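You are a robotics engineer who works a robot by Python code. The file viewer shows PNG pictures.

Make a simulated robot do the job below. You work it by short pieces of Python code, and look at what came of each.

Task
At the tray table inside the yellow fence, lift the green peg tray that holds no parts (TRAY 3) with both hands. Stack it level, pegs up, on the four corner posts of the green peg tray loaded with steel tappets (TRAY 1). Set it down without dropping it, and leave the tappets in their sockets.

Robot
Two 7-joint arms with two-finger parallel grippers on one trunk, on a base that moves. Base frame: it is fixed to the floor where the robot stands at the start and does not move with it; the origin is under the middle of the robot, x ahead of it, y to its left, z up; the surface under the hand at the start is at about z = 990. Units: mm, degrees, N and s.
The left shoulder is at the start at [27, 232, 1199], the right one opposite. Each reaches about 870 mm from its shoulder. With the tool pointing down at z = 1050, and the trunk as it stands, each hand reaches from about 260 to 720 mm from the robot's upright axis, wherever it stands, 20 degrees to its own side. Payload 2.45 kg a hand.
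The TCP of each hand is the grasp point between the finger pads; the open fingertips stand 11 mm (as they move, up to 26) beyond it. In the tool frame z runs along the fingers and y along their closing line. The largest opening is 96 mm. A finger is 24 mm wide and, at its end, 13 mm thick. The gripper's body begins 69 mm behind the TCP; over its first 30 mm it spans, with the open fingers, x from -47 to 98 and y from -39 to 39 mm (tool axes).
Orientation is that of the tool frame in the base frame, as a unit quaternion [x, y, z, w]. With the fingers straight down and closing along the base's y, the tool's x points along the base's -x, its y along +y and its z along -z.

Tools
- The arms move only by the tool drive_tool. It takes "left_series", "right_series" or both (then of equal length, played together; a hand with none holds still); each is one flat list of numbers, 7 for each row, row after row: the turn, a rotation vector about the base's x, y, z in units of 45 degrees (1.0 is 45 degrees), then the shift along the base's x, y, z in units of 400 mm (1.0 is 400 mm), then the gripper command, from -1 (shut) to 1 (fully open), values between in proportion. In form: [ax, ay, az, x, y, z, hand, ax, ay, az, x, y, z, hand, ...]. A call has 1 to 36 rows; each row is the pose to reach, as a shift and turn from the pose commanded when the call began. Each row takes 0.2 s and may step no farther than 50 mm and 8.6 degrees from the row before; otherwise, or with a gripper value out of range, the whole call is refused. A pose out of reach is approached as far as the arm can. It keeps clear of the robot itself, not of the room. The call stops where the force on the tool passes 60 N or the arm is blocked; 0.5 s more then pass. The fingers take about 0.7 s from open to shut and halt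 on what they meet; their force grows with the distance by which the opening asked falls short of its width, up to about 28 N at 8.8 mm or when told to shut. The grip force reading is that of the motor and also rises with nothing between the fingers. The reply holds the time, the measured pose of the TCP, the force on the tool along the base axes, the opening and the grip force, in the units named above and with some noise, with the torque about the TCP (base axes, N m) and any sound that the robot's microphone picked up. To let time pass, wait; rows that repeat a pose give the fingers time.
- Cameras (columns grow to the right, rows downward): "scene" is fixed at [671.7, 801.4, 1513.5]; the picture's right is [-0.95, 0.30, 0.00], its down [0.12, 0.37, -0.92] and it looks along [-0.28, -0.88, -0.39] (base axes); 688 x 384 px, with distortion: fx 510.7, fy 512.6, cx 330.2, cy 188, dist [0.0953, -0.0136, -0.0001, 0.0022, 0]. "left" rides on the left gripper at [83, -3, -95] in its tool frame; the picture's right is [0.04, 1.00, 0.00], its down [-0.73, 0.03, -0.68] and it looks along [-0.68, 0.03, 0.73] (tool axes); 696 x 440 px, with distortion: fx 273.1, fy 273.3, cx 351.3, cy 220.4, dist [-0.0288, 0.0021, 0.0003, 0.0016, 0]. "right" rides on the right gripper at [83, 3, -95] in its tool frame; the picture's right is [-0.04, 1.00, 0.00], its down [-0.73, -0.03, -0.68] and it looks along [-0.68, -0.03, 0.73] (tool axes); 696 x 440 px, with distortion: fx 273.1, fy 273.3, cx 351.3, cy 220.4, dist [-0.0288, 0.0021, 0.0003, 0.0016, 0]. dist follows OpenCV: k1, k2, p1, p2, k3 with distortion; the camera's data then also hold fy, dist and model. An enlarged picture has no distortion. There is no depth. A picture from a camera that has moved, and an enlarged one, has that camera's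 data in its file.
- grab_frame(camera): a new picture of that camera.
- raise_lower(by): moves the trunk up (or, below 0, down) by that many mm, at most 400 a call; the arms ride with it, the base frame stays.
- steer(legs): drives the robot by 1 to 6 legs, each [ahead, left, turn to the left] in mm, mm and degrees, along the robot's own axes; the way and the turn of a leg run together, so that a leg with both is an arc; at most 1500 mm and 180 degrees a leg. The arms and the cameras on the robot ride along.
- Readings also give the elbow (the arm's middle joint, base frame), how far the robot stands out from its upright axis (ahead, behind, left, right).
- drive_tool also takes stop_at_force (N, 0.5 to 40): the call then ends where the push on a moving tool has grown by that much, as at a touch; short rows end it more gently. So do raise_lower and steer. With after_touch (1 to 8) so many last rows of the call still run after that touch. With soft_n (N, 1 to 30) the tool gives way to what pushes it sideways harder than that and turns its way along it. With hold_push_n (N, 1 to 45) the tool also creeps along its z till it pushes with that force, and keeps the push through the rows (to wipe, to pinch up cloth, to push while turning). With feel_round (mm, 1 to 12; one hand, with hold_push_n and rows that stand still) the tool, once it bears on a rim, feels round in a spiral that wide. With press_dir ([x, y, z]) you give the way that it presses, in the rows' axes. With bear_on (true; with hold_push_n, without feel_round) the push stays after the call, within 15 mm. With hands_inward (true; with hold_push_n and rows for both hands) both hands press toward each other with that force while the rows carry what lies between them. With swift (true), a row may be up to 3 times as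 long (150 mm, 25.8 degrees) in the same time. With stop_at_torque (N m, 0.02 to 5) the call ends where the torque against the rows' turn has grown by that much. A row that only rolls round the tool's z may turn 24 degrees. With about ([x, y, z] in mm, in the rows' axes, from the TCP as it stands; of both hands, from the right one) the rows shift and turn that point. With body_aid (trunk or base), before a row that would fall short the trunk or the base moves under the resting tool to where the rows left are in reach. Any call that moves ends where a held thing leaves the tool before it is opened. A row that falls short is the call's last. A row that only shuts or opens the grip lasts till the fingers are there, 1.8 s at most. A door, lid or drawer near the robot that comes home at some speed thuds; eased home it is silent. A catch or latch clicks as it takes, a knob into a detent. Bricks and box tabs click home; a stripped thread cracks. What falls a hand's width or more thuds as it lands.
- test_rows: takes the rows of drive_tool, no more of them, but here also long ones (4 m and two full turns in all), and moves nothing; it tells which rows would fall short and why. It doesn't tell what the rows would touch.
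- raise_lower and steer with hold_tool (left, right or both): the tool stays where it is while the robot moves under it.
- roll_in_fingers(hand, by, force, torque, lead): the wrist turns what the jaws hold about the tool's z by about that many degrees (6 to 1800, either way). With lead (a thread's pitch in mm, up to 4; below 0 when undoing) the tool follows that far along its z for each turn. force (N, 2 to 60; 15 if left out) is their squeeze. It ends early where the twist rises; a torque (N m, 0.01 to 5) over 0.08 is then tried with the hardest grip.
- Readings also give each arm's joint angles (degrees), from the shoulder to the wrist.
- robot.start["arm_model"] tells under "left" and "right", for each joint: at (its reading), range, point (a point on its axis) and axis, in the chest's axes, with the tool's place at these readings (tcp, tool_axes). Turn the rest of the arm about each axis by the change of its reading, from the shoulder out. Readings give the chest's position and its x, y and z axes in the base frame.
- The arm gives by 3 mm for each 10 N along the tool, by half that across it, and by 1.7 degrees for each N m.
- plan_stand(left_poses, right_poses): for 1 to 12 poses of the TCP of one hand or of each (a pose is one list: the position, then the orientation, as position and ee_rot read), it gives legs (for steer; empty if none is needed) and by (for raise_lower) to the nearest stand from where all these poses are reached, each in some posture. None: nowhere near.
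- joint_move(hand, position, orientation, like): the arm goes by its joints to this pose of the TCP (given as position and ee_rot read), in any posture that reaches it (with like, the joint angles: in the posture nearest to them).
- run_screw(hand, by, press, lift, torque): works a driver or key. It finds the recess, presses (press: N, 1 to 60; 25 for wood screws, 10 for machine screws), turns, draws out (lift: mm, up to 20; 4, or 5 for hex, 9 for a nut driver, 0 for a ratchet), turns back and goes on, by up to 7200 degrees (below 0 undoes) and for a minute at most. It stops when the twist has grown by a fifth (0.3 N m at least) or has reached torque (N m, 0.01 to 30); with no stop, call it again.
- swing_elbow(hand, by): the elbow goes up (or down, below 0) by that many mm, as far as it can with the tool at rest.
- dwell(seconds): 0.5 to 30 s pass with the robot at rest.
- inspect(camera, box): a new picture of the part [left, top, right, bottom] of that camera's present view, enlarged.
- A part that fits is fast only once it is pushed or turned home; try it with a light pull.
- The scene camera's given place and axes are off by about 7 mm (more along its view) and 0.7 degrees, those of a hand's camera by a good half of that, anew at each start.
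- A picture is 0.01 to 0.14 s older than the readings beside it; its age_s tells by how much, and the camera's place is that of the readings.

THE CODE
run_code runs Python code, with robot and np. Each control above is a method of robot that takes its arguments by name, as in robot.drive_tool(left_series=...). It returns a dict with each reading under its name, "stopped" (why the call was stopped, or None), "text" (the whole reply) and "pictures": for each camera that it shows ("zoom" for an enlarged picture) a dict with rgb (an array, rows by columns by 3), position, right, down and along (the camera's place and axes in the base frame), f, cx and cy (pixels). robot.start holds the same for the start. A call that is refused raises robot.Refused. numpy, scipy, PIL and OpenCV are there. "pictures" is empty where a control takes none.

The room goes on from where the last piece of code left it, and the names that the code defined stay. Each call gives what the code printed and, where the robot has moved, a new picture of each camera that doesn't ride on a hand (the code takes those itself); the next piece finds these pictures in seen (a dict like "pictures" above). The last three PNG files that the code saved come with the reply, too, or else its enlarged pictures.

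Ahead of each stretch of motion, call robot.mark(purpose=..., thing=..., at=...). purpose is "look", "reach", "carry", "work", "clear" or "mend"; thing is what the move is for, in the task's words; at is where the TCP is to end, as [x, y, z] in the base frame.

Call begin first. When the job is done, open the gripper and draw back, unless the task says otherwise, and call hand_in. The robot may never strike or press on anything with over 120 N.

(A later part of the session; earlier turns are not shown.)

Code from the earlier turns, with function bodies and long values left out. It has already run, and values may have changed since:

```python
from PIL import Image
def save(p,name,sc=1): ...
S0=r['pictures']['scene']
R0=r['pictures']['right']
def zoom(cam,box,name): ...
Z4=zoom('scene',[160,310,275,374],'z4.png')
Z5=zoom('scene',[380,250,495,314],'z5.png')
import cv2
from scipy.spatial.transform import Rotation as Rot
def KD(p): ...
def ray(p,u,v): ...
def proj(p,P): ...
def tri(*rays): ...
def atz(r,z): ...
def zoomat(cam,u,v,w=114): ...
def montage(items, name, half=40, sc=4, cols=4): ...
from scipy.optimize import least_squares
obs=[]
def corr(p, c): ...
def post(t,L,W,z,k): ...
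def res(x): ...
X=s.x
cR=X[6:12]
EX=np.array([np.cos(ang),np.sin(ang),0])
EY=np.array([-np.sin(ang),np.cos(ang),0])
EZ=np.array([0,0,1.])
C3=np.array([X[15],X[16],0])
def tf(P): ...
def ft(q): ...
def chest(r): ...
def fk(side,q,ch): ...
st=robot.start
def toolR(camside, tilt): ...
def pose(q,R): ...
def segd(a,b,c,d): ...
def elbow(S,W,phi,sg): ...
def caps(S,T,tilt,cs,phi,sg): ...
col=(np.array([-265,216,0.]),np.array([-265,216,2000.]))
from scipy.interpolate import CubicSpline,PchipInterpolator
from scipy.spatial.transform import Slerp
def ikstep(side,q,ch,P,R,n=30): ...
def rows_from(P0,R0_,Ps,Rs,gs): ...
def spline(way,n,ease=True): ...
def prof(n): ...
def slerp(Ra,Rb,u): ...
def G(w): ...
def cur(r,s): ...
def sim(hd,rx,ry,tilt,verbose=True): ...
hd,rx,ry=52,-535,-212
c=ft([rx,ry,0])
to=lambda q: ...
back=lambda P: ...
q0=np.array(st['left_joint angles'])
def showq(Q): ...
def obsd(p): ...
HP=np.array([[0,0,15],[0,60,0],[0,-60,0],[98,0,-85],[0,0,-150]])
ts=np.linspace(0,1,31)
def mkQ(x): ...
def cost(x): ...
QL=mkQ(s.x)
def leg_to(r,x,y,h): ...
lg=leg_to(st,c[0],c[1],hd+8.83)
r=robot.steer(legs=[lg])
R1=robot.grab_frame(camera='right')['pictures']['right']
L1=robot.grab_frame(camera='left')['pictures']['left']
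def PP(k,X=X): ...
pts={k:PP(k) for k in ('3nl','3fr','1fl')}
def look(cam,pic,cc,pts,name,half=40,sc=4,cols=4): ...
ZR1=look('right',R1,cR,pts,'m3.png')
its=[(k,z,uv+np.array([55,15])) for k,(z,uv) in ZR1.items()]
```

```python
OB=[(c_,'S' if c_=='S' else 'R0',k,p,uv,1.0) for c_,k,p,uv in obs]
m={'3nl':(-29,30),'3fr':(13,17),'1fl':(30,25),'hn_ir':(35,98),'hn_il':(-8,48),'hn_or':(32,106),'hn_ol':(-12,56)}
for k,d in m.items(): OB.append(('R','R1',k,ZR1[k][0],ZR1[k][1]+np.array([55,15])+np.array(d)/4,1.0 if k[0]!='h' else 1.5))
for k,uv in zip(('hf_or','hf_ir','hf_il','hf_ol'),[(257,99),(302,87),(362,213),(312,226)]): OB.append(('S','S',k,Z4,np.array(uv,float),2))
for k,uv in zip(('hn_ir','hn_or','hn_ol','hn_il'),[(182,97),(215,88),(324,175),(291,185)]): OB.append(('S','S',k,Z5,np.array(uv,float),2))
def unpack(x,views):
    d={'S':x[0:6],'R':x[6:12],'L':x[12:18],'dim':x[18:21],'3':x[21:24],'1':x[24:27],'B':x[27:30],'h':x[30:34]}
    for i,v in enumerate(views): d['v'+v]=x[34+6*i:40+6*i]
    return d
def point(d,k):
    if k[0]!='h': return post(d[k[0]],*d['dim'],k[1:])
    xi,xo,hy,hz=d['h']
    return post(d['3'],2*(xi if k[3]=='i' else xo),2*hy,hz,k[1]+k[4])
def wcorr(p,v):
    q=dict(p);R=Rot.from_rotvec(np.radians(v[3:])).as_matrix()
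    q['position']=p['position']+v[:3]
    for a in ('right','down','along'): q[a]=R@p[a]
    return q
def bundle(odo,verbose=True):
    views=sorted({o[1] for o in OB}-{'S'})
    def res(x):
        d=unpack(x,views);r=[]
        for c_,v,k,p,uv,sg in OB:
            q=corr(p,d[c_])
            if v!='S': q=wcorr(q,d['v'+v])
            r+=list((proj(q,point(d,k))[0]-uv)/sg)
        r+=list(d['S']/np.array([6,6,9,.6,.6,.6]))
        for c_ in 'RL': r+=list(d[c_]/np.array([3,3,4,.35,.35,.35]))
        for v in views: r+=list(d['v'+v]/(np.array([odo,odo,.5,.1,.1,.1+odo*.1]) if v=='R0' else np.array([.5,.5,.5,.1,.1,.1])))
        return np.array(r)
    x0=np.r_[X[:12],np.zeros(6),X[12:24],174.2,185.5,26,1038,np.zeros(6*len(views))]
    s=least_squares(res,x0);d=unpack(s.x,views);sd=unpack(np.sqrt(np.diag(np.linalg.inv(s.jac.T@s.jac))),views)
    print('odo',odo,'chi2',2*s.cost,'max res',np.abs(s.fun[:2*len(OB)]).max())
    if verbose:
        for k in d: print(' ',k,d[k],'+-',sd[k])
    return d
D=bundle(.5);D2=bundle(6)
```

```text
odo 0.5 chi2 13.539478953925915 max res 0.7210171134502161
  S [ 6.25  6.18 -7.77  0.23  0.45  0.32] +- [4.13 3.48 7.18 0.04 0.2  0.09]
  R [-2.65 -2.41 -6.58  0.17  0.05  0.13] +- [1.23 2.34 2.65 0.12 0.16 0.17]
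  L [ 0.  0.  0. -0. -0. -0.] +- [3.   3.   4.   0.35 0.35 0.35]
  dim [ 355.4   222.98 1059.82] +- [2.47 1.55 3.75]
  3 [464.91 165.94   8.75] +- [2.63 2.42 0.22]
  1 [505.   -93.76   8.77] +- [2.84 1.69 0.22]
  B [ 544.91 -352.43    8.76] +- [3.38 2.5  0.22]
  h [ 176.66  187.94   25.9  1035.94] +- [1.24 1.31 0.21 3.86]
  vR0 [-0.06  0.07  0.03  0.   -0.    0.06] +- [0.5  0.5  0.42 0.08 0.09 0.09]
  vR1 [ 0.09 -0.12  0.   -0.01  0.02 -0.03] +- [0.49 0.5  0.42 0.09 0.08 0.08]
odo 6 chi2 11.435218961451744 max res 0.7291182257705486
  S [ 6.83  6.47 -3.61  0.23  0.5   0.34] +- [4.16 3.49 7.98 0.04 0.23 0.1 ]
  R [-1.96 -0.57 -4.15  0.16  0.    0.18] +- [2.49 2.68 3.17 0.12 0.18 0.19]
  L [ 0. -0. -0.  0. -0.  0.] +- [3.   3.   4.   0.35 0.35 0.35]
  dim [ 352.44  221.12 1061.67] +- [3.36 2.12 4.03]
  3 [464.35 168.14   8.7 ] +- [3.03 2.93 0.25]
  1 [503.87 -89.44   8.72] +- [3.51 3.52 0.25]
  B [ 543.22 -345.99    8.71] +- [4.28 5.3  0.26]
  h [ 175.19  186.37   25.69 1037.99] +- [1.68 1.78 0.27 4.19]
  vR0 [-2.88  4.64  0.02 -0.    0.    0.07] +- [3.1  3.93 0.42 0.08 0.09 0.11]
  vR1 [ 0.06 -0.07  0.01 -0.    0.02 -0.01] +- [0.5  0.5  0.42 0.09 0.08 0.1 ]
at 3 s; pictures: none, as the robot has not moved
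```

```python
def setframe(d):
    global C3,EX,EY
    a=np.radians(d['3'][2]);EX=np.array([np.cos(a),np.sin(a),0]);EY=np.array([-np.sin(a),np.cos(a),0]);C3=np.array([d['3'][0],d['3'][1],0])
setframe(D)
RT=toolR(1,0);ch=chest(r);N=30
PL0,RL0=cur(r,'left');PR0,RR0=cur(r,'right')
TL=ft([-182,0,1125]);TR=ft([182,0,1125])
tt=np.linspace(0,1,200);Qd=CubicSpline(ts,QL)(tt);F=[fk('left',q,ch) for q in Qd]
Pd=np.array([f[0][7] for f in F]);Rd=Rot.from_matrix([f[1] for f in F])
Pd=Pd+np.outer(1-tt,PL0-Pd[0])+np.outer(tt**10,TL-Pd[-1])
Rd=Rot.from_rotvec(np.outer(tt,(Rot.from_matrix(RT)*Rd[-1].inv()).as_rotvec()))*Rd
al=np.r_[0,np.cumsum(np.hypot(np.linalg.norm(np.diff(Pd,axis=0),axis=1)/50,np.degrees((Rd[1:]*Rd[:-1].inv()).magnitude())/8.6))]
ti=np.interp(prof(N)*al[-1],al,tt)
PLs=CubicSpline(tt,Pd)(ti);RLs=Slerp(tt,Rd)(ti).as_matrix()
PRs,u=spline([PR0,ft([60,-5,1215]),TR],N);RRs=slerp(RR0,RT,u)
gs=[G(96+(22-96)*np.clip((i-14)/10,0,1)) for i in range(N)]
ser=dict(left_series=rows_from(PL0,RL0,PLs,RLs,gs),right_series=rows_from(PR0,RR0,PRs,RRs,gs))
for P,R in ((PLs,RLs),(PRs,RRs)):
    Rr=Rot.from_matrix(R);print(np.linalg.norm(np.diff(P,axis=0),axis=1).max(),np.degrees((Rr[1:]*Rr[:-1].inv()).magnitude()).max())
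print(np.array(ser['left_series'][-7:]),np.array(ser['right_series'][-7:]))
print([round(min(obsd(tf(P+R@h)-[4,0,0]) for h in HP)) for P,R in zip(PLs,RLs)])
print(np.linalg.norm(PLs-PRs,axis=1).round())
print(robot.test_rows(**ser)['text'])
SL=tf(fk('left',q0,ch)[0][1])
for P,R in list(zip(PLs,RLs))[18::2]+[(PLs[-1],RLs[-1]),(ft([-182,0,1045]),RT)]:
    W=tf(P-206*R[:,2]);print(W.round(),min(round(segd(elbow(SL,W,ph,1),W,*col)-28-45) for ph in range(-90,91,15)))
```

```text
40.206988981314026 5.797998077073467
13.612635161027299 5.417110800374354
[ 0.03  0.18 -2.92  1.15  0.16  1.79 -0.54] [ 0.   -0.   -3.18  0.81  0.09 -0.29 -0.54]
[371, 360, 344, 321, 300, 275, 250, 225, 202, 181, 162, 145, 132, 123, 116, 113, 112, 113, 118, 112, 103, 95, 92, 94, 99, 93, 93, 91, 88, 88]
[969. 960. 945. 924. 900. 875. 849. 821. 793. 765. 737. 710. 683. 659. 636. 614. 594. 575. 558. 543. 531. 519. 506. 488. 462. 433. 405. 384. 371. 364.]
every row is in reach
[-401.   96. 1125.] 108
[-389.   73. 1195.] 116
[-365.   43. 1258.] 119
[-309.   17. 1304.] 95
[-234.    5. 1325.] 70
[-190.    1. 1330.] 64
[-182.    0. 1331.] 64
[-182.    0. 1251.] 61
at 3 s; pictures: scene
```

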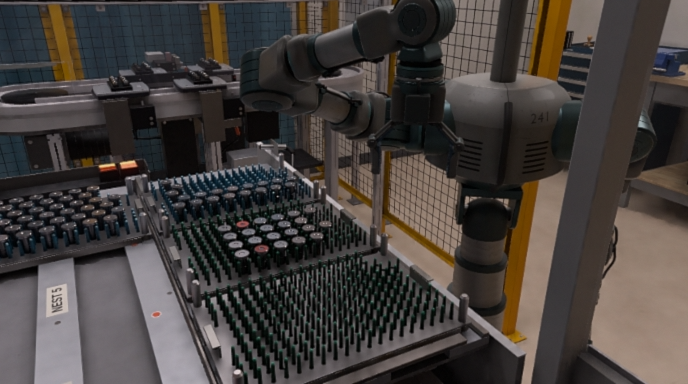

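```python
def rep(r):
    print('stopped',r['stopped'],'t',r['time_s'],'base',r['robot x, y, heading'],'chest',r['chest position'])
    for s_ in ('left','right'):
        P,R=cur(r,s_);F=np.array(r[s_+'_contact_force']);T=np.array(r[s_+'_wrist_torque']);M=np.stack([EX,EY,EZ])
        print(s_,'tcp',tf(P),'rot',M@np.degrees(Rot.from_matrix(R@RT.T).as_rotvec()),'F',M@F,'T',M@T,'w',r[s_+'_gripper_width'],r[s_+'_grasp_force'],'elbow',tf(r[s_+'_elbow']).round(),r[s_+'_joint angles'])
    print({k:v for k,v in r.items() if not k.startswith(('left_','right_')) and k not in ('text','pictures','stopped','time_s','robot x, y, heading','chest position','chest axes')})
robot.mark(purpose='reach',thing='handles of the empty green peg tray (TRAY 3)',at=[float(v) for v in ft([182,0,1046])])
r=robot.drive_tool(**ser);rep(r)
R2=robot.grab_frame(camera='right')['pictures']['right'];save(R2,'r2.png',2)
L2=robot.grab_frame(camera='left')['pictures']['left'];save(L2,'l2.png',2)
```

```text
stopped None t 10.3 base [-27.3, -126.6, 61.7] chest [-18.9, -118.5, 1198.8]
left tcp [-181.22    0.03 1126.6 ] rot [0.11 0.4  0.01] F [ 0.3   0.66 -0.7 ] T [ 0.03 -0.01  0.02] w 21.2 0.0 elbow [-448.  167. 1268.] [102.7, -6.9, -78.3, 82.8, 99.4, -101.7, -51.3]
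right tcp [ 181.8    -0.72 1126.6 ] rot [ 0.15 -0.17 -0.24] F [ 0.14 -0.43 -0.4 ] T [-0.01  0.04  0.  ] w 21.4 0.0 elbow [  -9. -261. 1301.] [116.4, 42.9, -114.4, 52.5, -71.9, 94.9, -30.1]
{"left joints allow a turn about the tool's z of": [120.0, -230.0], "right joints allow a turn about the tool's z of": [210.0, -140.0], 'trunk travel left (down, up)': [-366.0, 201.0], 'stands out': [695.0, 307.0, 291.0, 524.0]}
at 10 s; pictures: scene, r2.png, l2.png
```

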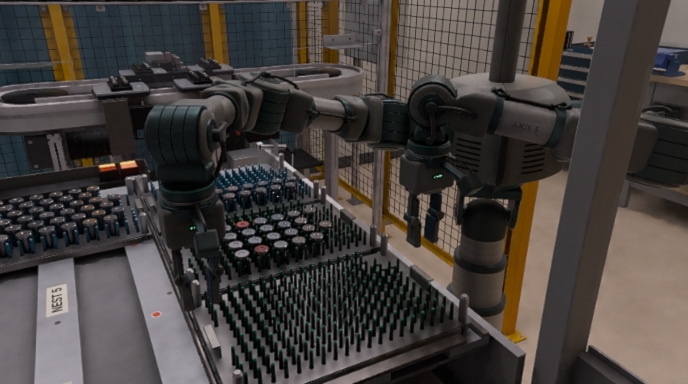

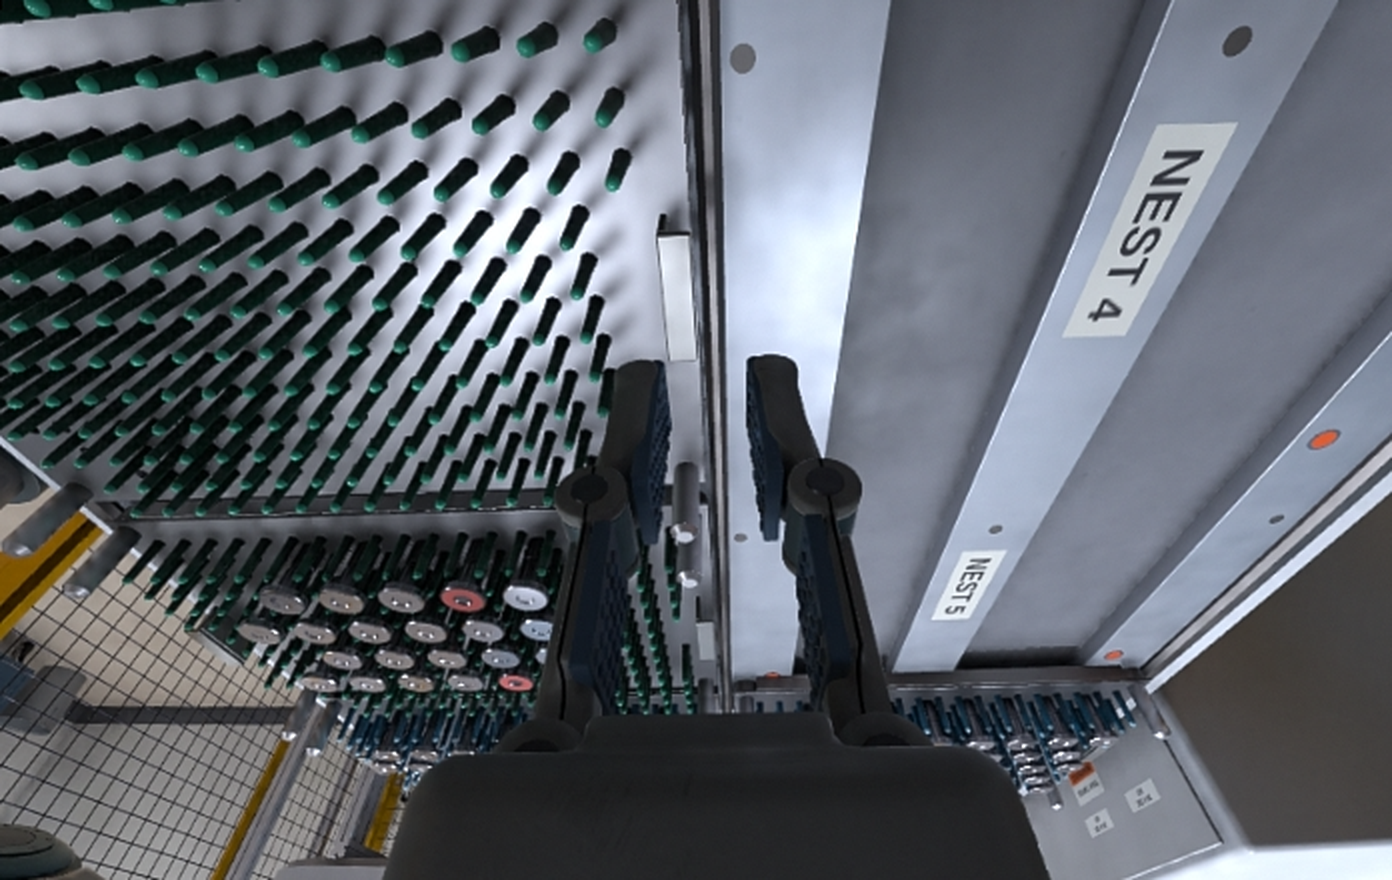

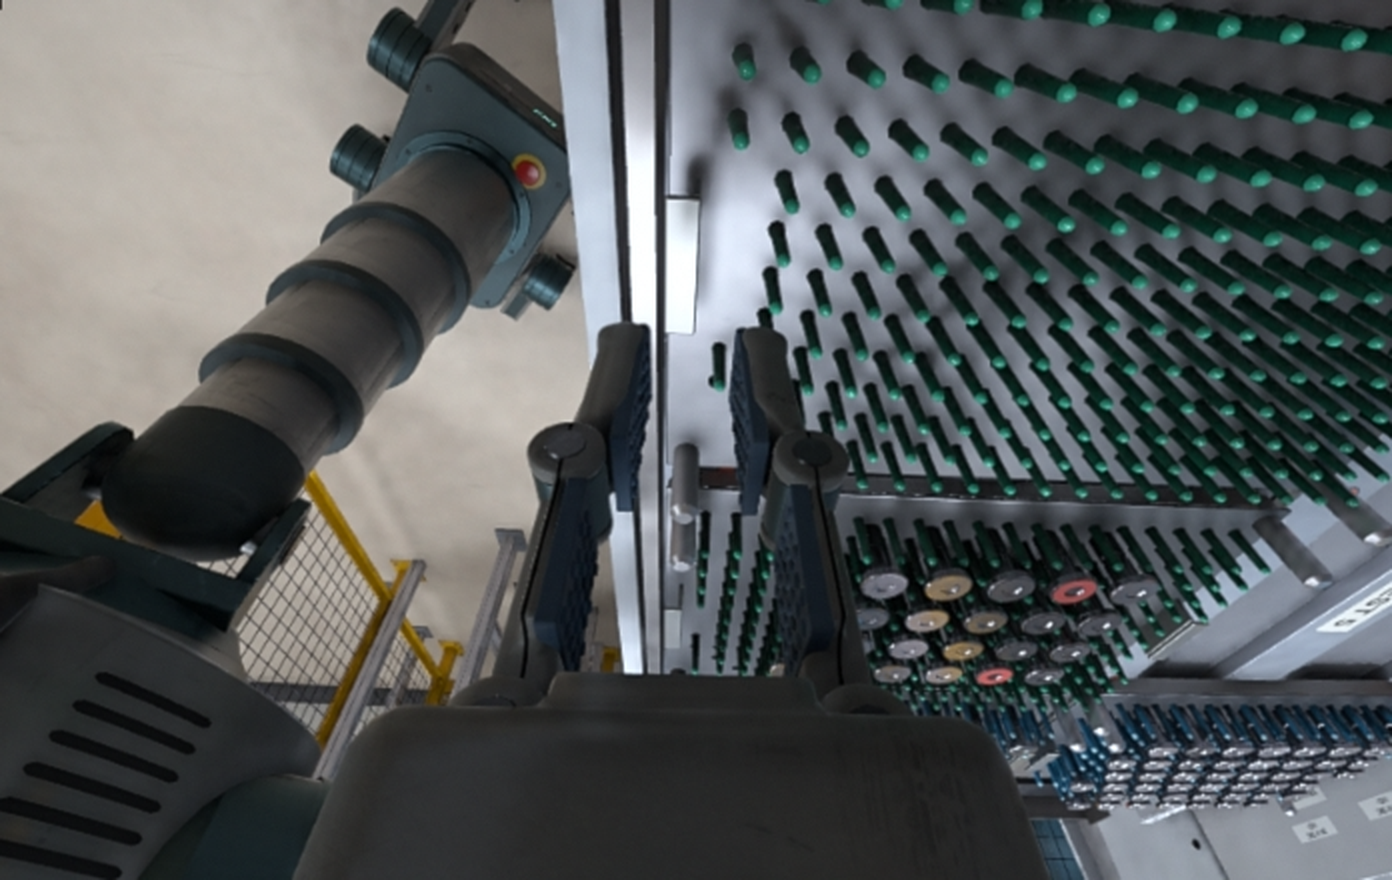

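```python
r2=r
pts={k:point(D,k) for k in ('hf_il','hf_ol','hf_ir','hf_or','3fr','1fl','3nr','1nl')}
ZR2=look('right',R2,D['R'],pts,'m4.png')
pts={k:point(D,k) for k in ('hn_il','hn_ol','hn_ir','hn_or','3fr','1fl','3nr','1nl')}
ZL2=look('left',L2,D['L'],pts,'m5.png',half=80,sc=2)
ZFR=zoomat('right',354,210,174);ZFL=zoomat('left',344,196,174)
ZSF={}
for s_ in ('left','right'):
    P,R=cur(r,s_);u,v=proj(corr(S0,D['S']),P)[0];ZSF[s_]=zoomat('scene',u,v-3,116)
M=Image.new('RGB',(1392,824))
for p,xy in ((ZFL,(0,0)),(ZFR,(696,0)),(ZSF['left'],(0,440)),(ZSF['right'],(696,440))): M.paste(Image.fromarray((255*(p['rgb']/255)**.55).astype('uint8')),xy)
M.save('f.png')
```

```text
at 10 s; pictures: m4.png, m5.png, f.png
```

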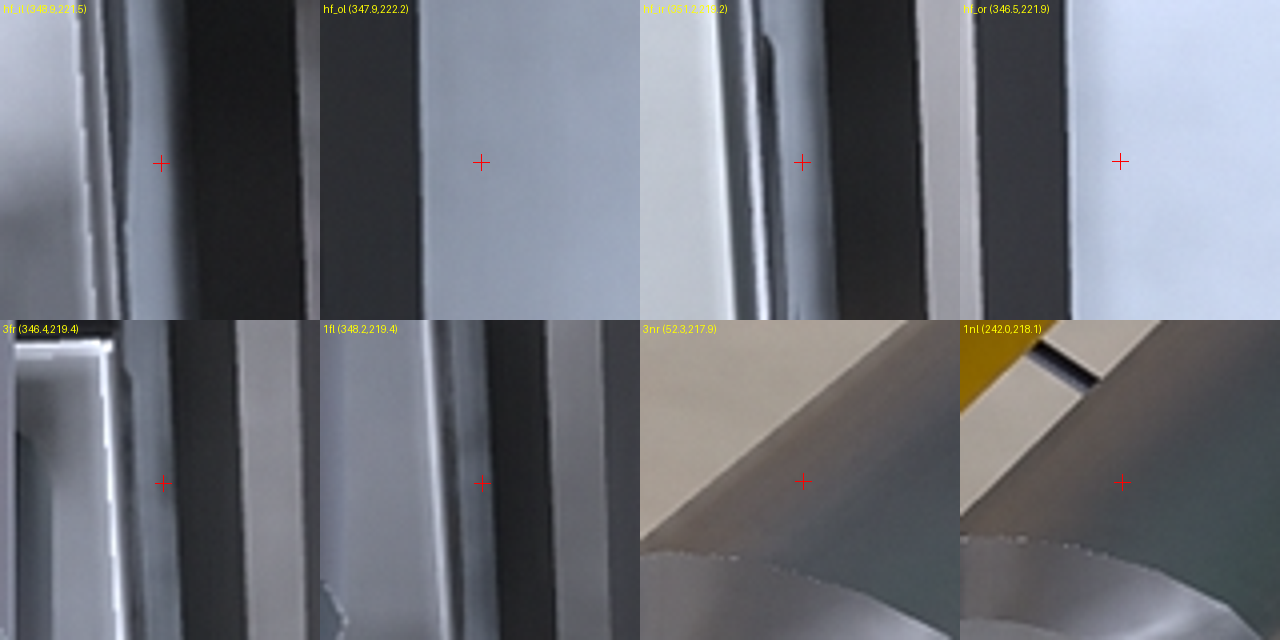

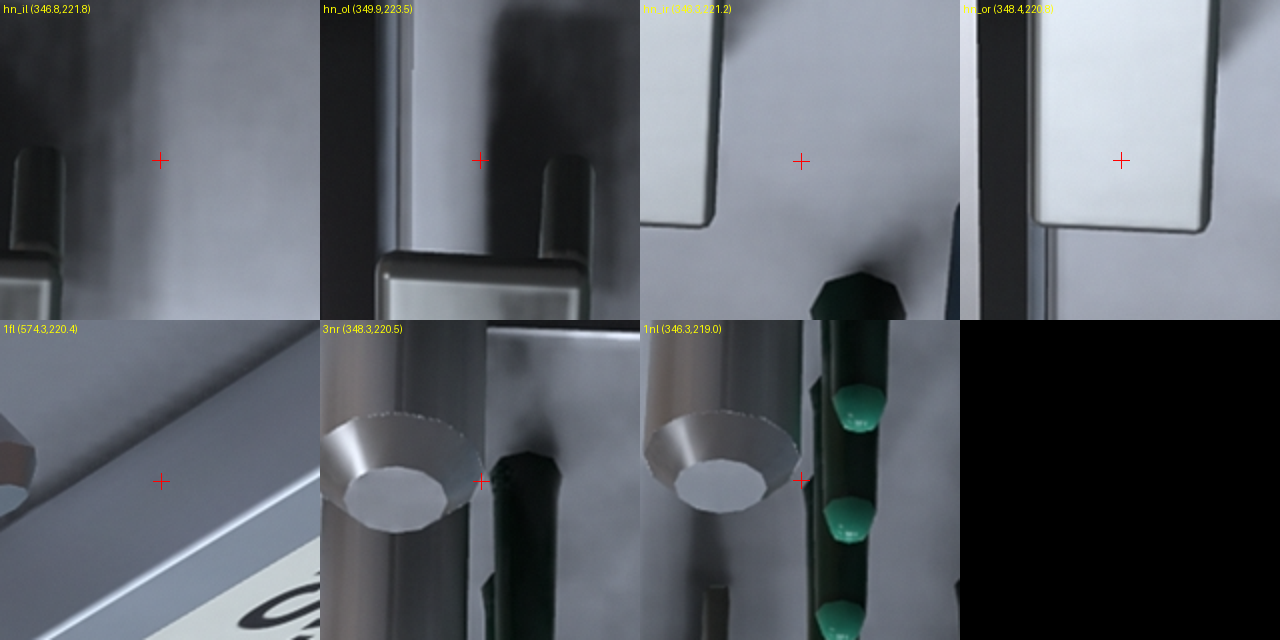

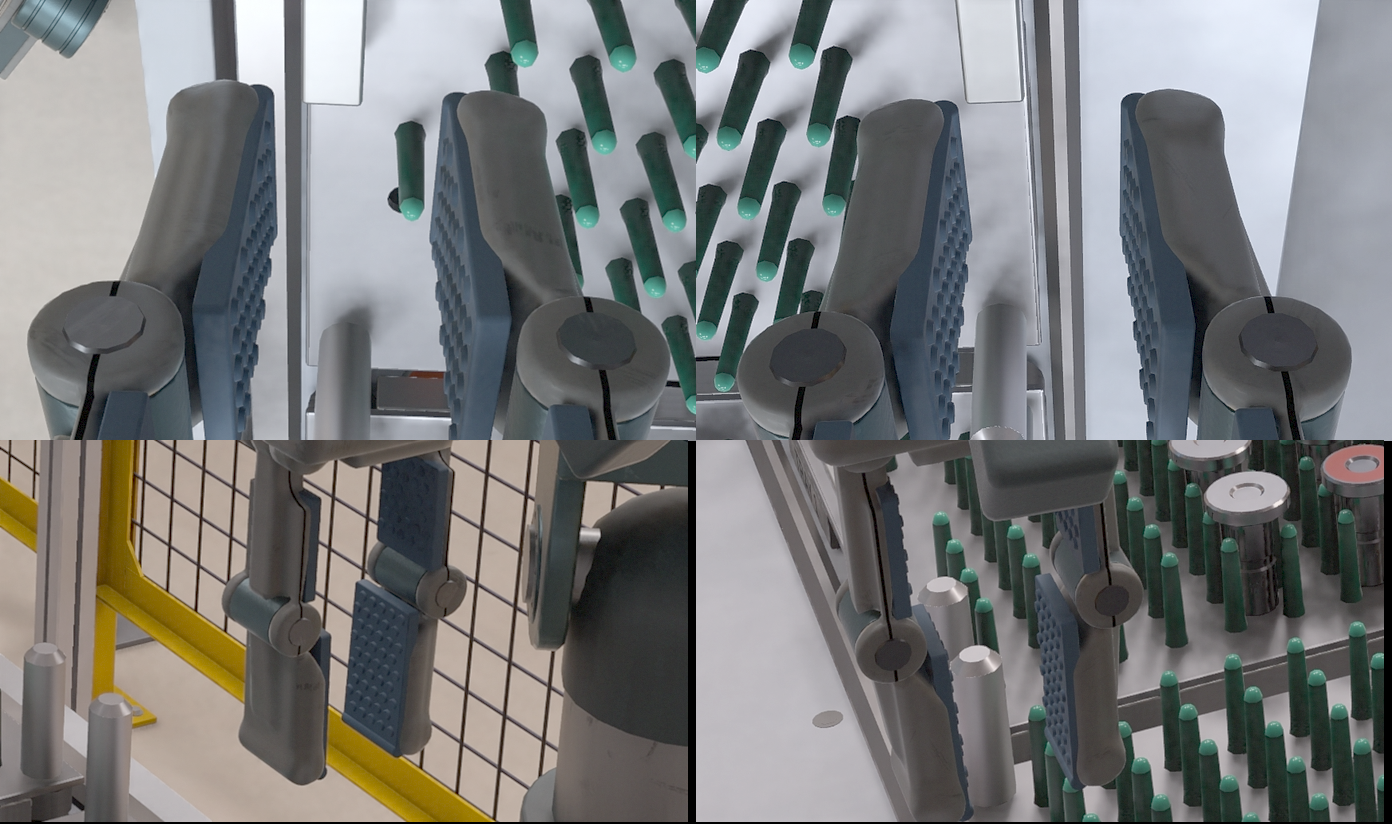

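```python
def lookpx(cam,pic,px,name,half=40,sc=4,cols=4):
    Z={};its=[]
    for k,(u,v) in px.items():
        u=u/2-.25;v=v/2-.25
        z=zoomat(cam,u,v,116);o,d=ray(pic,u,v)
        zz=dict(z)
        for a in ('position','right','down','along'): zz[a]=pic[a]
        uv=proj(zz,o+1000*d)[0];Z[k]=[z,uv];its.append((k,z,uv))
    montage(its,name,half,sc,cols);return Z
ZR2=lookpx('right',R2,{'hf_il':(658,234),'hf_ol':(690,234),'hf_ir':(668,361),'hf_or':(696,360),'3fr':(685,536),'1fl':(689,581),'3nr':(14,551),'1nl':(76,594)},'m4.png')
ZL2=lookpx('left',L2,{'hn_il':(700,198),'hn_ol':(666,197),'hn_ir':(694,333),'hn_or':(666,332),'3fr':(1378,540),'1fl':(1317,583),'3nr':(684,517),'1nl':(682,566)},'m5.png')
g=lambda p:dict(p,rgb=(255*(p['rgb']/255)**.55).astype('uint8'))
FO=[('L','left',-1,ZFL,(103,323)),('L','left',1,ZFL,(597,340)),('R','right',-1,ZFR,(112,354)),('R','right',1,ZFR,(583,340)),('S','left',1,ZSF['left'],(301,193)),('S','left',-1,ZSF['left'],(447,155)),('S','right',1,ZSF['right'],(197,214)),('S','right',-1,ZSF['right'],(415,160))]
montage([(f[0]+f[1],g(f[3]),f[4]) for f in FO],'m6.png',53,3)
print([z['position'] for z,_ in ZR2.values()],R2['position'])
```

```text
[array([ 634.5,  274.1, 1220.6]), array([ 634.5,  274.1, 1220.6]), array([ 634.5,  274.1, 1220.6]), array([ 634.5,  274.1, 1220.6]), array([ 634.5,  274.1, 1220.6]), array([ 634.5,  274.1, 1220.6]), array([ 634.5,  274.1, 1220.6]), array([ 634.5,  274.1, 1220.6])] [ 634.5  274.1 1220.6]
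at 10 s; pictures: m4.png, m5.png, m6.png
```

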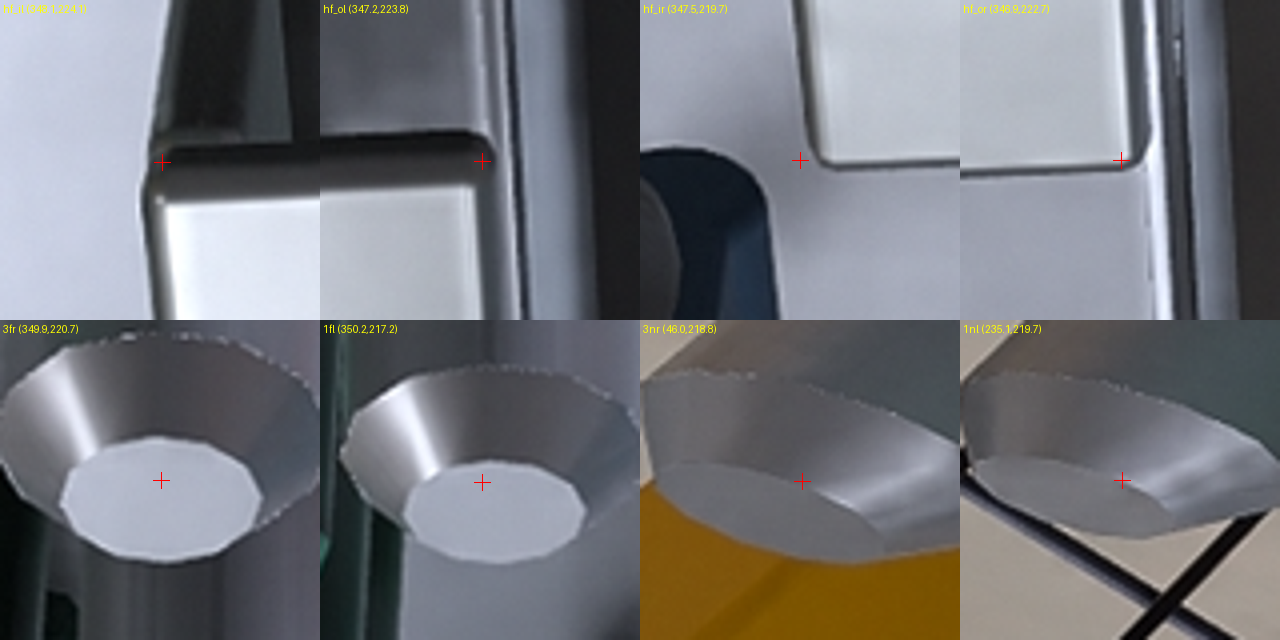

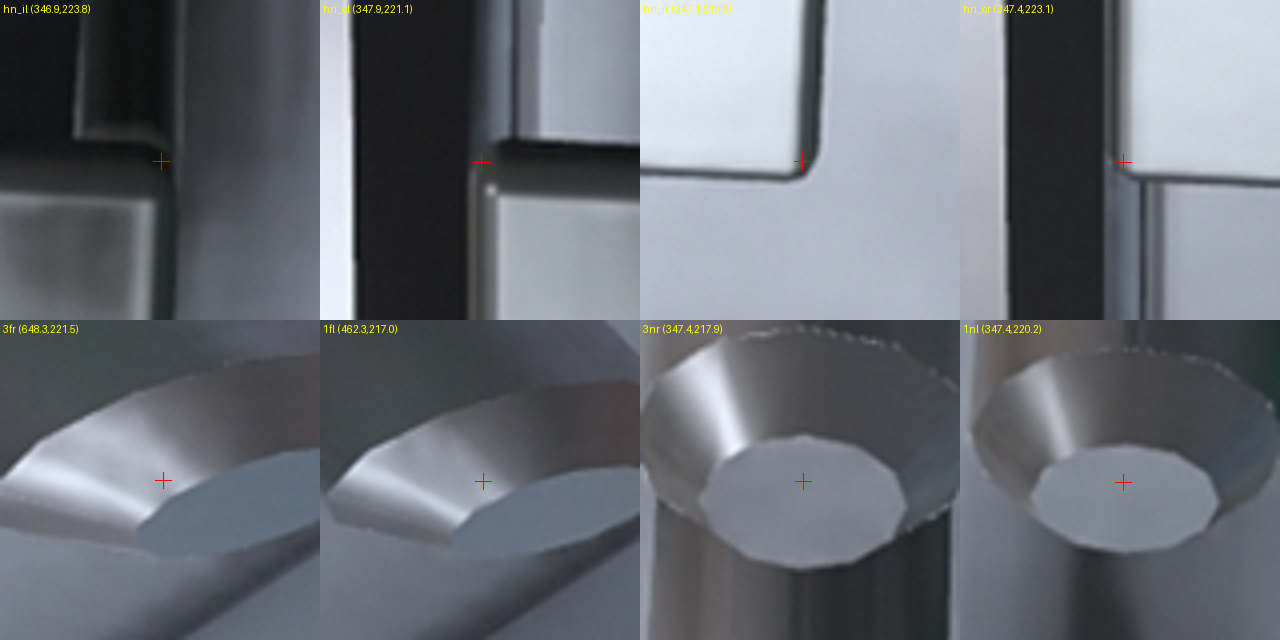

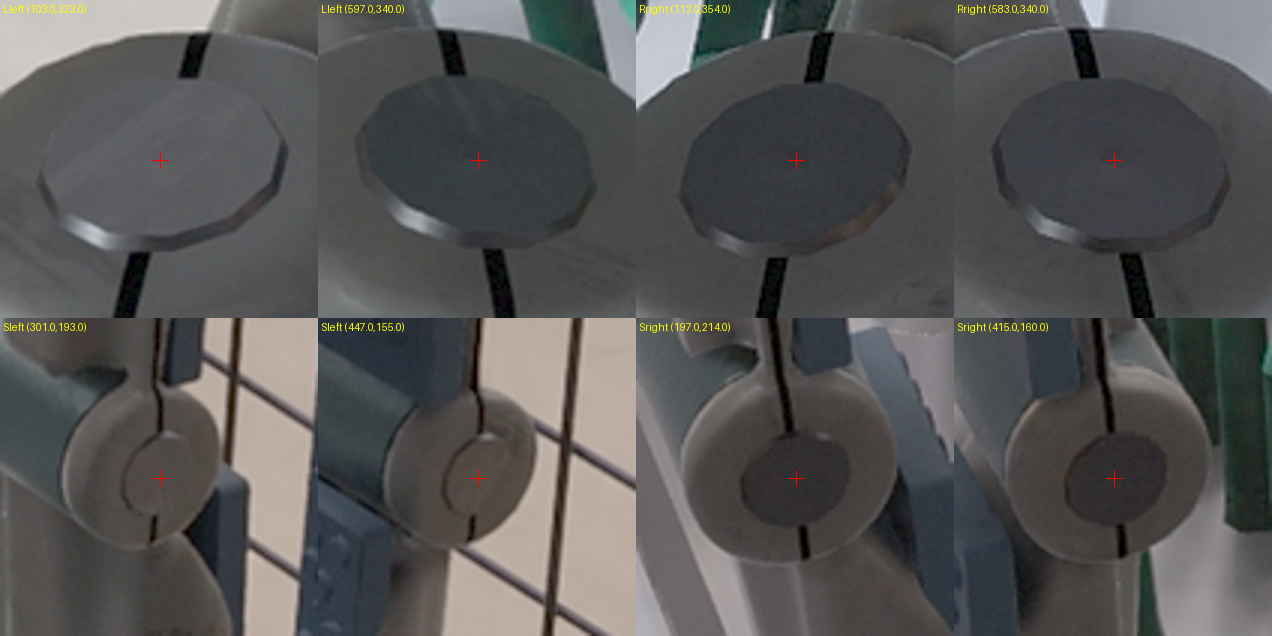

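```python
m={'hf_il':(-12,28),'hf_ol':(8,13),'hf_ir':(15,10),'hf_or':(22,10),'3fr':(0,20),'1fl':(13,30),'3nr':(-32,31),'1nl':(-51,18)}
for k,d in m.items(): OB.append(('R','R2',k,ZR2[k][0],ZR2[k][1]+np.array(d)/4,2.0 if k[0]=='h' or k[1]=='n' else 1))
m={'hn_il':(7,27),'hn_ol':(-3,19),'hn_ir':(9,21),'hn_or':(-10,18),'3fr':(92,22),'1fl':(77,30),'3nr':(0,21),'1nl':(2,16)}
for k,d in m.items(): OB.append(('L','L2',k,ZL2[k][0],ZL2[k][1]+np.array(d)/4,2.0 if k[0]=='h' else 3 if k[1]=='f' else 1))
FO=[f[:4]+(np.array(f[4])+d,) for f,d in zip(FO,[(.5,-1),(.3,-2),(-1.3,1),(-.3,-.3),(0,-1),(.3,-1.3),(.3,1),(1,.3)])]
def toolw(d,s_,rr,v,pic):
    P,R=cur(rr,s_);w=d['v'+v];Q=Rot.from_rotvec(np.radians(w[3:])).as_matrix()
    return pic['position']+w[:3]+Q@(P-pic['position']),Q@R
def bundle(odo,vs=.7,va=.15,verbose=True):
    views=sorted({o[1] for o in OB}-{'S'})
    def res(x):
        d=unpack(x,views);r=[];pin=x[-3:]
        for c_,v,k,p,uv,sg in OB:
            q=corr(p,d[c_])
            if v!='S': q=wcorr(q,d['v'+v])
            r+=list((proj(q,point(d,k))[0]-uv)/sg)
        for c_,s_,sg,p,uv in FO:
            v={'left':'L2','right':'R2'}[s_];P,R=toolw(d,s_,r2,v,{'left':L2,'right':R2}[s_])
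            q=corr(p,d[c_])
            if c_!='S': q=wcorr(q,d['v'+v])
            r+=list((proj(q,P+R@(pin*[1,sg,1]))[0]-uv)/1.0)
        r+=list(d['S']/np.array([6,6,10,.6,.6,.6]))
        for c_ in 'RL': r+=list(d[c_]/np.array([4,4,5,.4,.4,.4]))
        for v in views: r+=list(d['v'+v]/(np.array([odo,odo,vs,va,va,va+odo*.1]) if v=='R0' else np.array([vs]*3+[va]*3)))
        return np.array(r)
    x0=np.r_[X[:12],np.zeros(6),X[12:24],174.2,185.5,26,1038,np.zeros(6*len(views)),13,23,-20]
    s=least_squares(res,x0);d=unpack(s.x,views);sd=unpack(np.sqrt(np.diag(np.linalg.inv(s.jac.T@s.jac))),views)
    print('odo',odo,'chi2',2*s.cost,'max res',np.abs(s.fun[:2*len(OB)+16]).max(),'pin',s.x[-3:])
    if verbose:
        for k in d: print(' ',k,d[k],'+-',sd[k])
    d['pin']=s.x[-3:]
    return d
D=bundle(1);D2=bundle(8,2,.3)
for d in (D,D2):
    setframe(d)
    for s_,v,pic in (('left','L2',L2),('right','R2',R2)): print(s_,'true tcp in tray frame',tf(toolw(d,s_,r2,v,pic)[0]),'read',tf(cur(r2,s_)[0]))
    # fingertip corners
    for s_,c_,v,pic,Z,a,b in (('left','L','L2',L2,ZFL,(268,88),(400,317)),('left','L','L2',L2,ZFL,(449,93),(324,338)),('right','R','R2',R2,ZFR,(255,101),(380,346))):
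        Pp,e=tri(ray(wcorr(corr(Z,d[c_]),d['v'+v]),*a),ray(corr(ZSF[s_],d['S']),*b));P,R=toolw(d,s_,r2,v,pic);print('tip',R.T@(Pp-P),e)
    for z in (1012,1016,1020): print(z,'handle foot',tf(atz(ray(corr(Z4,d['S']),368,284),z)),tf(atz(ray(corr(Z5,d['S']),287,246),z)))
```

```text
odo 1 chi2 32.584459501773416 max res 0.8514620020018052 pin [ 12.68  23.99 -20.6 ]
  S [ 7.9   2.94 11.14  0.23  0.73  0.44] +- [1.38 2.65 1.99 0.03 0.09 0.05]
  R [-0.03 -7.39 -9.58  0.13 -0.06  0.39] +- [0.23 1.97 2.14 0.11 0.11 0.1 ]
  L [ 1.82  0.29 -4.96 -0.1  -0.05 -0.19] +- [0.31 1.96 2.16 0.16 0.16 0.11]
  dim [ 349.28  219.15 1063.22] +- [0.71 0.46 2.88]
  3 [457.94 160.84   8.46] +- [0.46 0.55 0.1 ]
  1 [495.96 -94.47   8.46] +- [0.59 0.65 0.1 ]
  B [ 533.82 -348.93    8.46] +- [0.94 1.05 0.1 ]
  h [ 173.49  184.79   25.51 1039.88] +- [0.36 0.38 0.1  2.9 ]
  vL2 [-0.17  0.03  0.44 -0.04  0.02 -0.01] +- [0.52 0.57 0.47 0.14 0.12 0.12]
  vR0 [-0.84 -1.16 -0.2  -0.1   0.06  0.01] +- [0.75 0.76 0.47 0.09 0.11 0.09]
  vR1 [ 0.94  0.12 -0.39  0.03 -0.06 -0.04] +- [0.51 0.66 0.49 0.13 0.09 0.09]
  vR2 [-0.24  0.42  0.21  0.04  0.02 -0.03] +- [0.62 0.61 0.45 0.11 0.09 0.09]
odo 8 chi2 24.761363775661714 max res 0.8712522094930742 pin [ 11.12  24.08 -19.92]
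  S [ 6.78  3.08 10.44  0.23  0.76  0.46] +- [2.52 2.78 4.44 0.03 0.17 0.08]
  R [ 0.09 -6.64 -8.49  0.18 -0.09  0.43] +- [0.4  2.14 2.39 0.18 0.2  0.13]
  L [ 1.81  0.99 -3.72 -0.09 -0.07 -0.18] +- [0.47 2.12 2.4  0.25 0.25 0.13]
  dim [ 350.09  219.68 1062.31] +- [2.02 1.28 3.22]
  3 [458.39 159.82   8.42] +- [1.21 1.37 0.18]
  1 [496.34 -96.16   8.43] +- [1.55 2.07 0.19]
  B [ 534.15 -351.24    8.42] +- [2.19 3.33 0.19]
  h [ 173.88  185.21   25.58 1038.9 ] +- [1.01 1.07 0.17 3.29]
  vL2 [-0.3   0.65  0.45 -0.04  0.03 -0.03] +- [1.41 1.5  1.13 0.24 0.19 0.22]
  vR0 [-2.28 -3.03 -0.21 -0.1  -0.01  0.02] +- [2.07 2.48 1.12 0.14 0.19 0.18]
  vR1 [ 0.85 -1.31  0.14 -0.1  -0.   -0.04] +- [1.38 1.86 1.2  0.24 0.17 0.18]
  vR2 [ 0.38  0.87  0.11  0.    0.01 -0.02] +- [1.71 1.53 1.11 0.19 0.15 0.18]
left true tcp in tray frame [-173.78    3.12 1127.09] read [-173.56    3.12 1126.6 ]
right true tcp in tray frame [ 189.2     4.75 1126.75] read [ 189.45    4.23 1126.6 ]
tip [ 11.84 -12.01  25.96] [0.6623396850358046, 0.662339685035824]
tip [10.86 11.88 27.04] [0.02404910717279041, 0.024049107172673945]
tip [ 12.09 -11.82  24.94] [0.07575790839022048, 0.07575790839020292]
1012 handle foot [ 171.86   16.74 1012.  ] [-181.38   16.98 1012.  ]
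1016 handle foot [ 172.85   21.44 1016.  ] [-177.53   21.67 1016.  ]
1020 handle foot [ 173.85   26.13 1020.  ] [-173.68   26.37 1020.  ]
left true tcp in tray frame [-174.16    4.71 1127.1 ] read [-173.87    4.09 1126.6 ]
right true tcp in tray frame [ 189.61    6.25 1126.7 ] read [ 189.14    5.44 1126.6 ]
tip [ 10.29 -12.04  26.77] [0.6633275426531973, 0.6633275426532587]
tip [ 9.31 11.91 27.84] [0.02768135024046244, 0.027681350240283214]
tip [ 10.64 -11.83  25.7 ] [0.06696478531956054, 0.0669647853191677]
1012 handle foot [ 172.51   17.98 1012.  ] [-180.83   18.2  1012.  ]
1016 handle foot [ 173.5    22.67 1016.  ] [-176.98   22.9  1016.  ]
1020 handle foot [ 174.49   27.37 1020.  ] [-173.13   27.59 1020.  ]
at 10 s; pictures: none, as the robot has not moved
```

```python
setframe(D);RT=toolR(1,0)
def move(dl,dr,n,w0,w1=None,rl=(0,0,0),rr=(0,0,0),test=False,**kw):
    M=np.stack([EX,EY,EZ],1);w1=w0 if w1 is None else w1;ser={}
    for s_,d,ro in (('left',dl,rl),('right',dr,rr)):
        ser[s_+'_series']=[float(v) for u in prof(n) for v in list(M@np.array(ro)*u/45)+list(M@np.array(d)*u/400)+[G(w0+(w1-w0)*u)]]
    return robot.test_rows(**ser) if test else robot.drive_tool(**ser,**kw)
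dl=np.array([-179.5,0,1074])-tf(cur(r,'left')[0]);dr=np.array([179.2,0,1074])-tf(cur(r,'right')[0]);print(dl,dr)
r=move(dl,dr,5,18.5,rl=(0,-.2,-.3),rr=(0,0,-.15));rep(r);r3=r
ZFL3=zoomat('left',344,160,174);ZFR3=zoomat('right',354,175,174)
for s_ in ('left','right'):
    P,R=cur(r,s_);u,v=proj(corr(S0,D['S']),P-[0,0,25])[0];ZSF[s_+'3']=zoomat('scene',u,v,116)
def quad(ps,name,gam=.7):
    M=Image.new('RGB',(1392,880 if len(ps)>2 else 440))
    for p,xy in zip(ps,((0,0),(696,0),(0,440),(696,440))): M.paste(Image.fromarray((255*(p['rgb']/255)**gam).astype('uint8')),xy)
    M.save(name)
def over(p,cc,Ps,colr=(255,0,0)):
    q=dict(p);q['rgb']=np.ascontiguousarray(p['rgb']).copy()
    for u,v in proj(corr(p,cc),Ps): cv2.drawMarker(q['rgb'],(int(round(u)),int(round(v))),colr,cv2.MARKER_CROSS,9,1)
    return q
HN=[point(D,'hn_'+k) for k in ('il','ol','ir','or')];HF=[point(D,'hf_'+k) for k in ('il','ol','ir','or')]
quad([over(ZFL3,D['L'],HN),over(ZFR3,D['R'],HF),ZSF['left3'],ZSF['right3']],'f.png')
```

```text
[ -5.94  -3.12 -52.6 ] [-10.25  -4.23 -52.6 ]
stopped None t 11.8 base [-27.3, -126.6, 61.7] chest [-18.7, -118.4, 1198.8]
left tcp [-179.62    0.49 1072.4 ] rot [ 0.    0.   -0.11] F [-0.2   0.03 -0.4 ] T [0.02 0.01 0.  ] w 18.6 0.0 elbow [-443.  181. 1235.] [97.5, -5.2, -81.7, 88.1, 95.2, -97.7, -49.5]
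right tcp [ 177.11    0.1  1073.9 ] rot [0.   0.   0.05] F [-0.31 -0.05 -1.1 ] T [0.01 0.05 0.03] w 19.1 0.0 elbow [  11. -276. 1279.] [113.2, 47.1, -114.6, 61.6, -73.6, 89.2, -25.4]
{"left joints allow a turn about the tool's z of": [120.0, -250.0], "right joints allow a turn about the tool's z of": [200.0, -140.0], 'trunk travel left (down, up)': [-366.0, 201.0], 'stands out': [685.0, 307.0, 289.0, 544.0]}
at 12 s; pictures: scene, f.png
```

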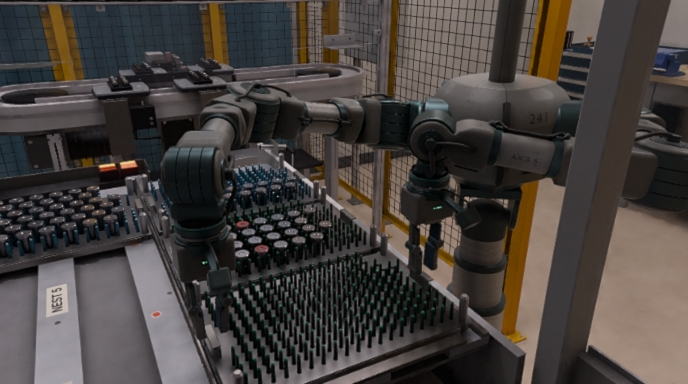

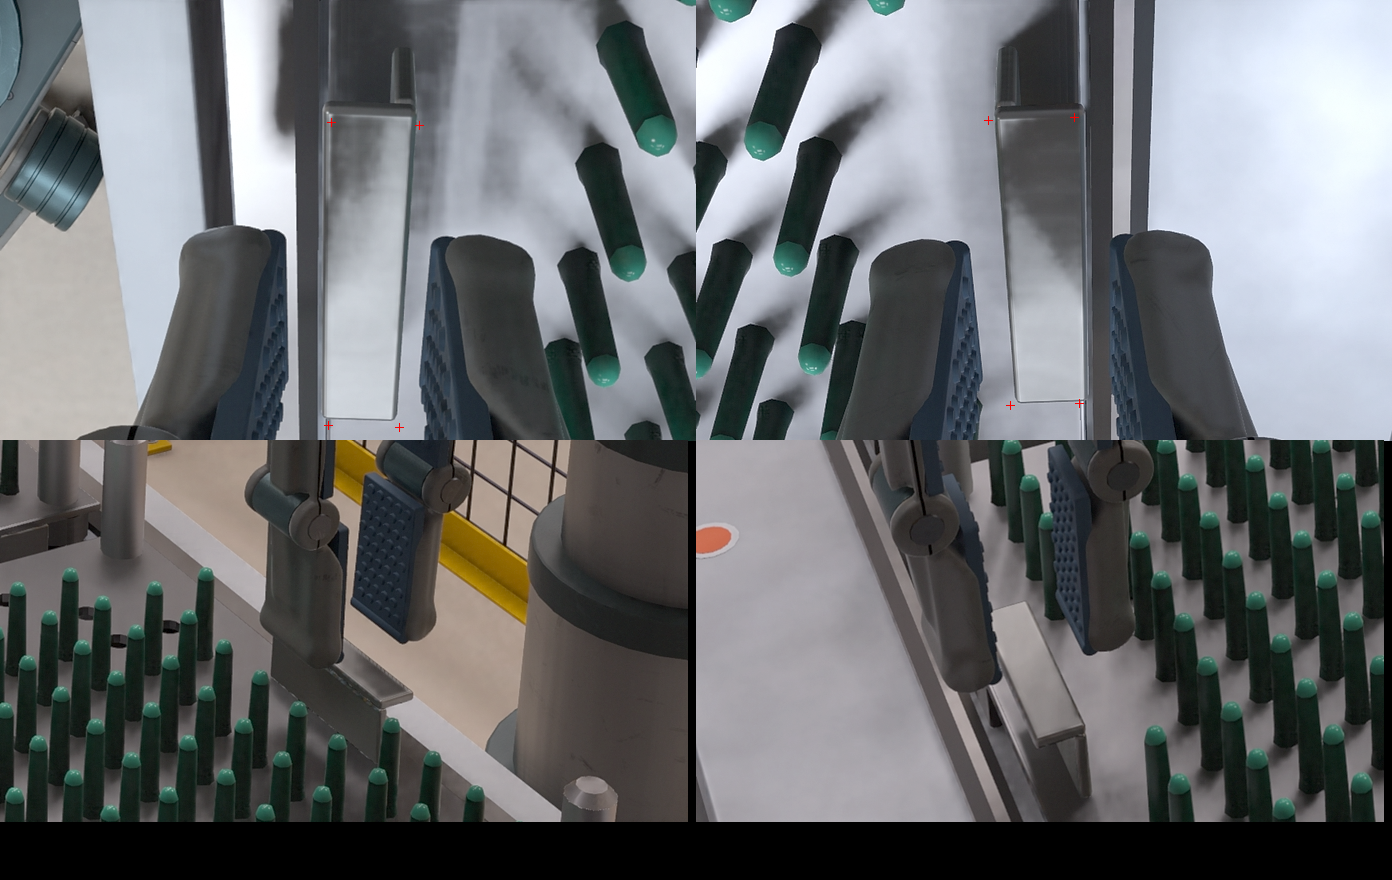

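```python
def fitoff(s_,c_,Z,Ps,uvs,ZS_,pins,rr):
    P,R=cur(rr,s_)
    def res(x):
        q=wcorr(corr(Z,D[c_]),np.r_[x[:3],0,0,0]);e=list(((proj(q,Ps)-uvs)/1.5).ravel())
        pp=[P+x[:3]+R@np.array([D['pin'][0],sg*x[3],D['pin'][2]+.15]) for sg in (1,-1)]
        return np.r_[e,(proj(corr(ZS_,D['S']),pp)-pins).ravel()]
    s=least_squares(res,[0,0,0,23]);print(s_,s.x,s.fun,tf(P+s.x[:3]));return tf(P+s.x[:3])
tl=fitoff('left','L',ZFL3,HN,np.array([(414,114),(326,112),(395,420),(324,418)]),ZSF['left3'],np.array([(321,86),(454,50)]),r3)
tr=fitoff('right','R',ZFR3,HF,np.array([(303,114),(388,111),(321,402),(390,400)]),ZSF['right3'],np.array([(230,87),(428,35)]),r3)
for z in (1042,1044): print([tf(atz(ray(corr(ZFL3,D['L']),*uv),z)) for uv in [(657,137),(628,265),(603,372)]])
```

```text
left [ 0.41  0.19  1.98 22.58] [ 1.    3.35  1.29  2.52  0.77 -0.54  1.33 -0.64 -4.07 -1.77 -4.32 -2.09] [-179.18    0.61 1074.38]
right [-0.36 -1.77 -1.06 22.76] [-5.19 -1.34 -3.64 -1.77 -2.61 -0.25 -1.9  -0.55  7.59  1.8   7.31 -0.68] [ 176.49   -1.6  1072.84]
[array([-143.47,   26.11, 1042.  ]), array([-143.46,    7.2 , 1042.  ]), array([-143.57,  -11.57, 1042.  ])]
[array([-144.05,   27.07, 1044.  ]), array([-144.04,    8.45, 1044.  ]), array([-144.15,  -10.02, 1044.  ])]
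at 12 s; pictures: none, as the robot has not moved
```

```python
for rr,s_,p in ((r2,'left',L2),(r2,'right',R2),(r3,'left',ZFL3),(r3,'right',ZFR3),(st,'right',R0)):
    P,R=cur(rr,s_);print(s_,R.T@(p['position']-P),R.T@p['along']*100,R.T@p['right']*100)
q=robot.grab_frame(camera='right');print(q['text']);print(q['pictures']['right']['position'],ZFR3['position'])
```

```text
left [ 82.09  -2.29 -93.43] [-67.75   2.98  73.5 ] [ 4.14 99.92 -0.25]
right [ 82.06   2.22 -93.78] [-68.01  -2.73  73.26] [-3.77 99.92  0.21]
left [ 84.02  -2.93 -94.2 ] [-67.83   2.53  73.44] [ 3.76 99.93  0.04]
right [ 82.46   4.35 -93.7 ] [-67.9   -2.44  73.37] [-3.76 99.92 -0.17]
right [ 81.99   3.29 -95.73] [-67.95  -2.81  73.32] [-4.03 99.92  0.09]
taken
[ 625.2  269.2 1167.6] [ 625.2  269.2 1167.6]
at 12 s; pictures: none, as the robot has not moved
```

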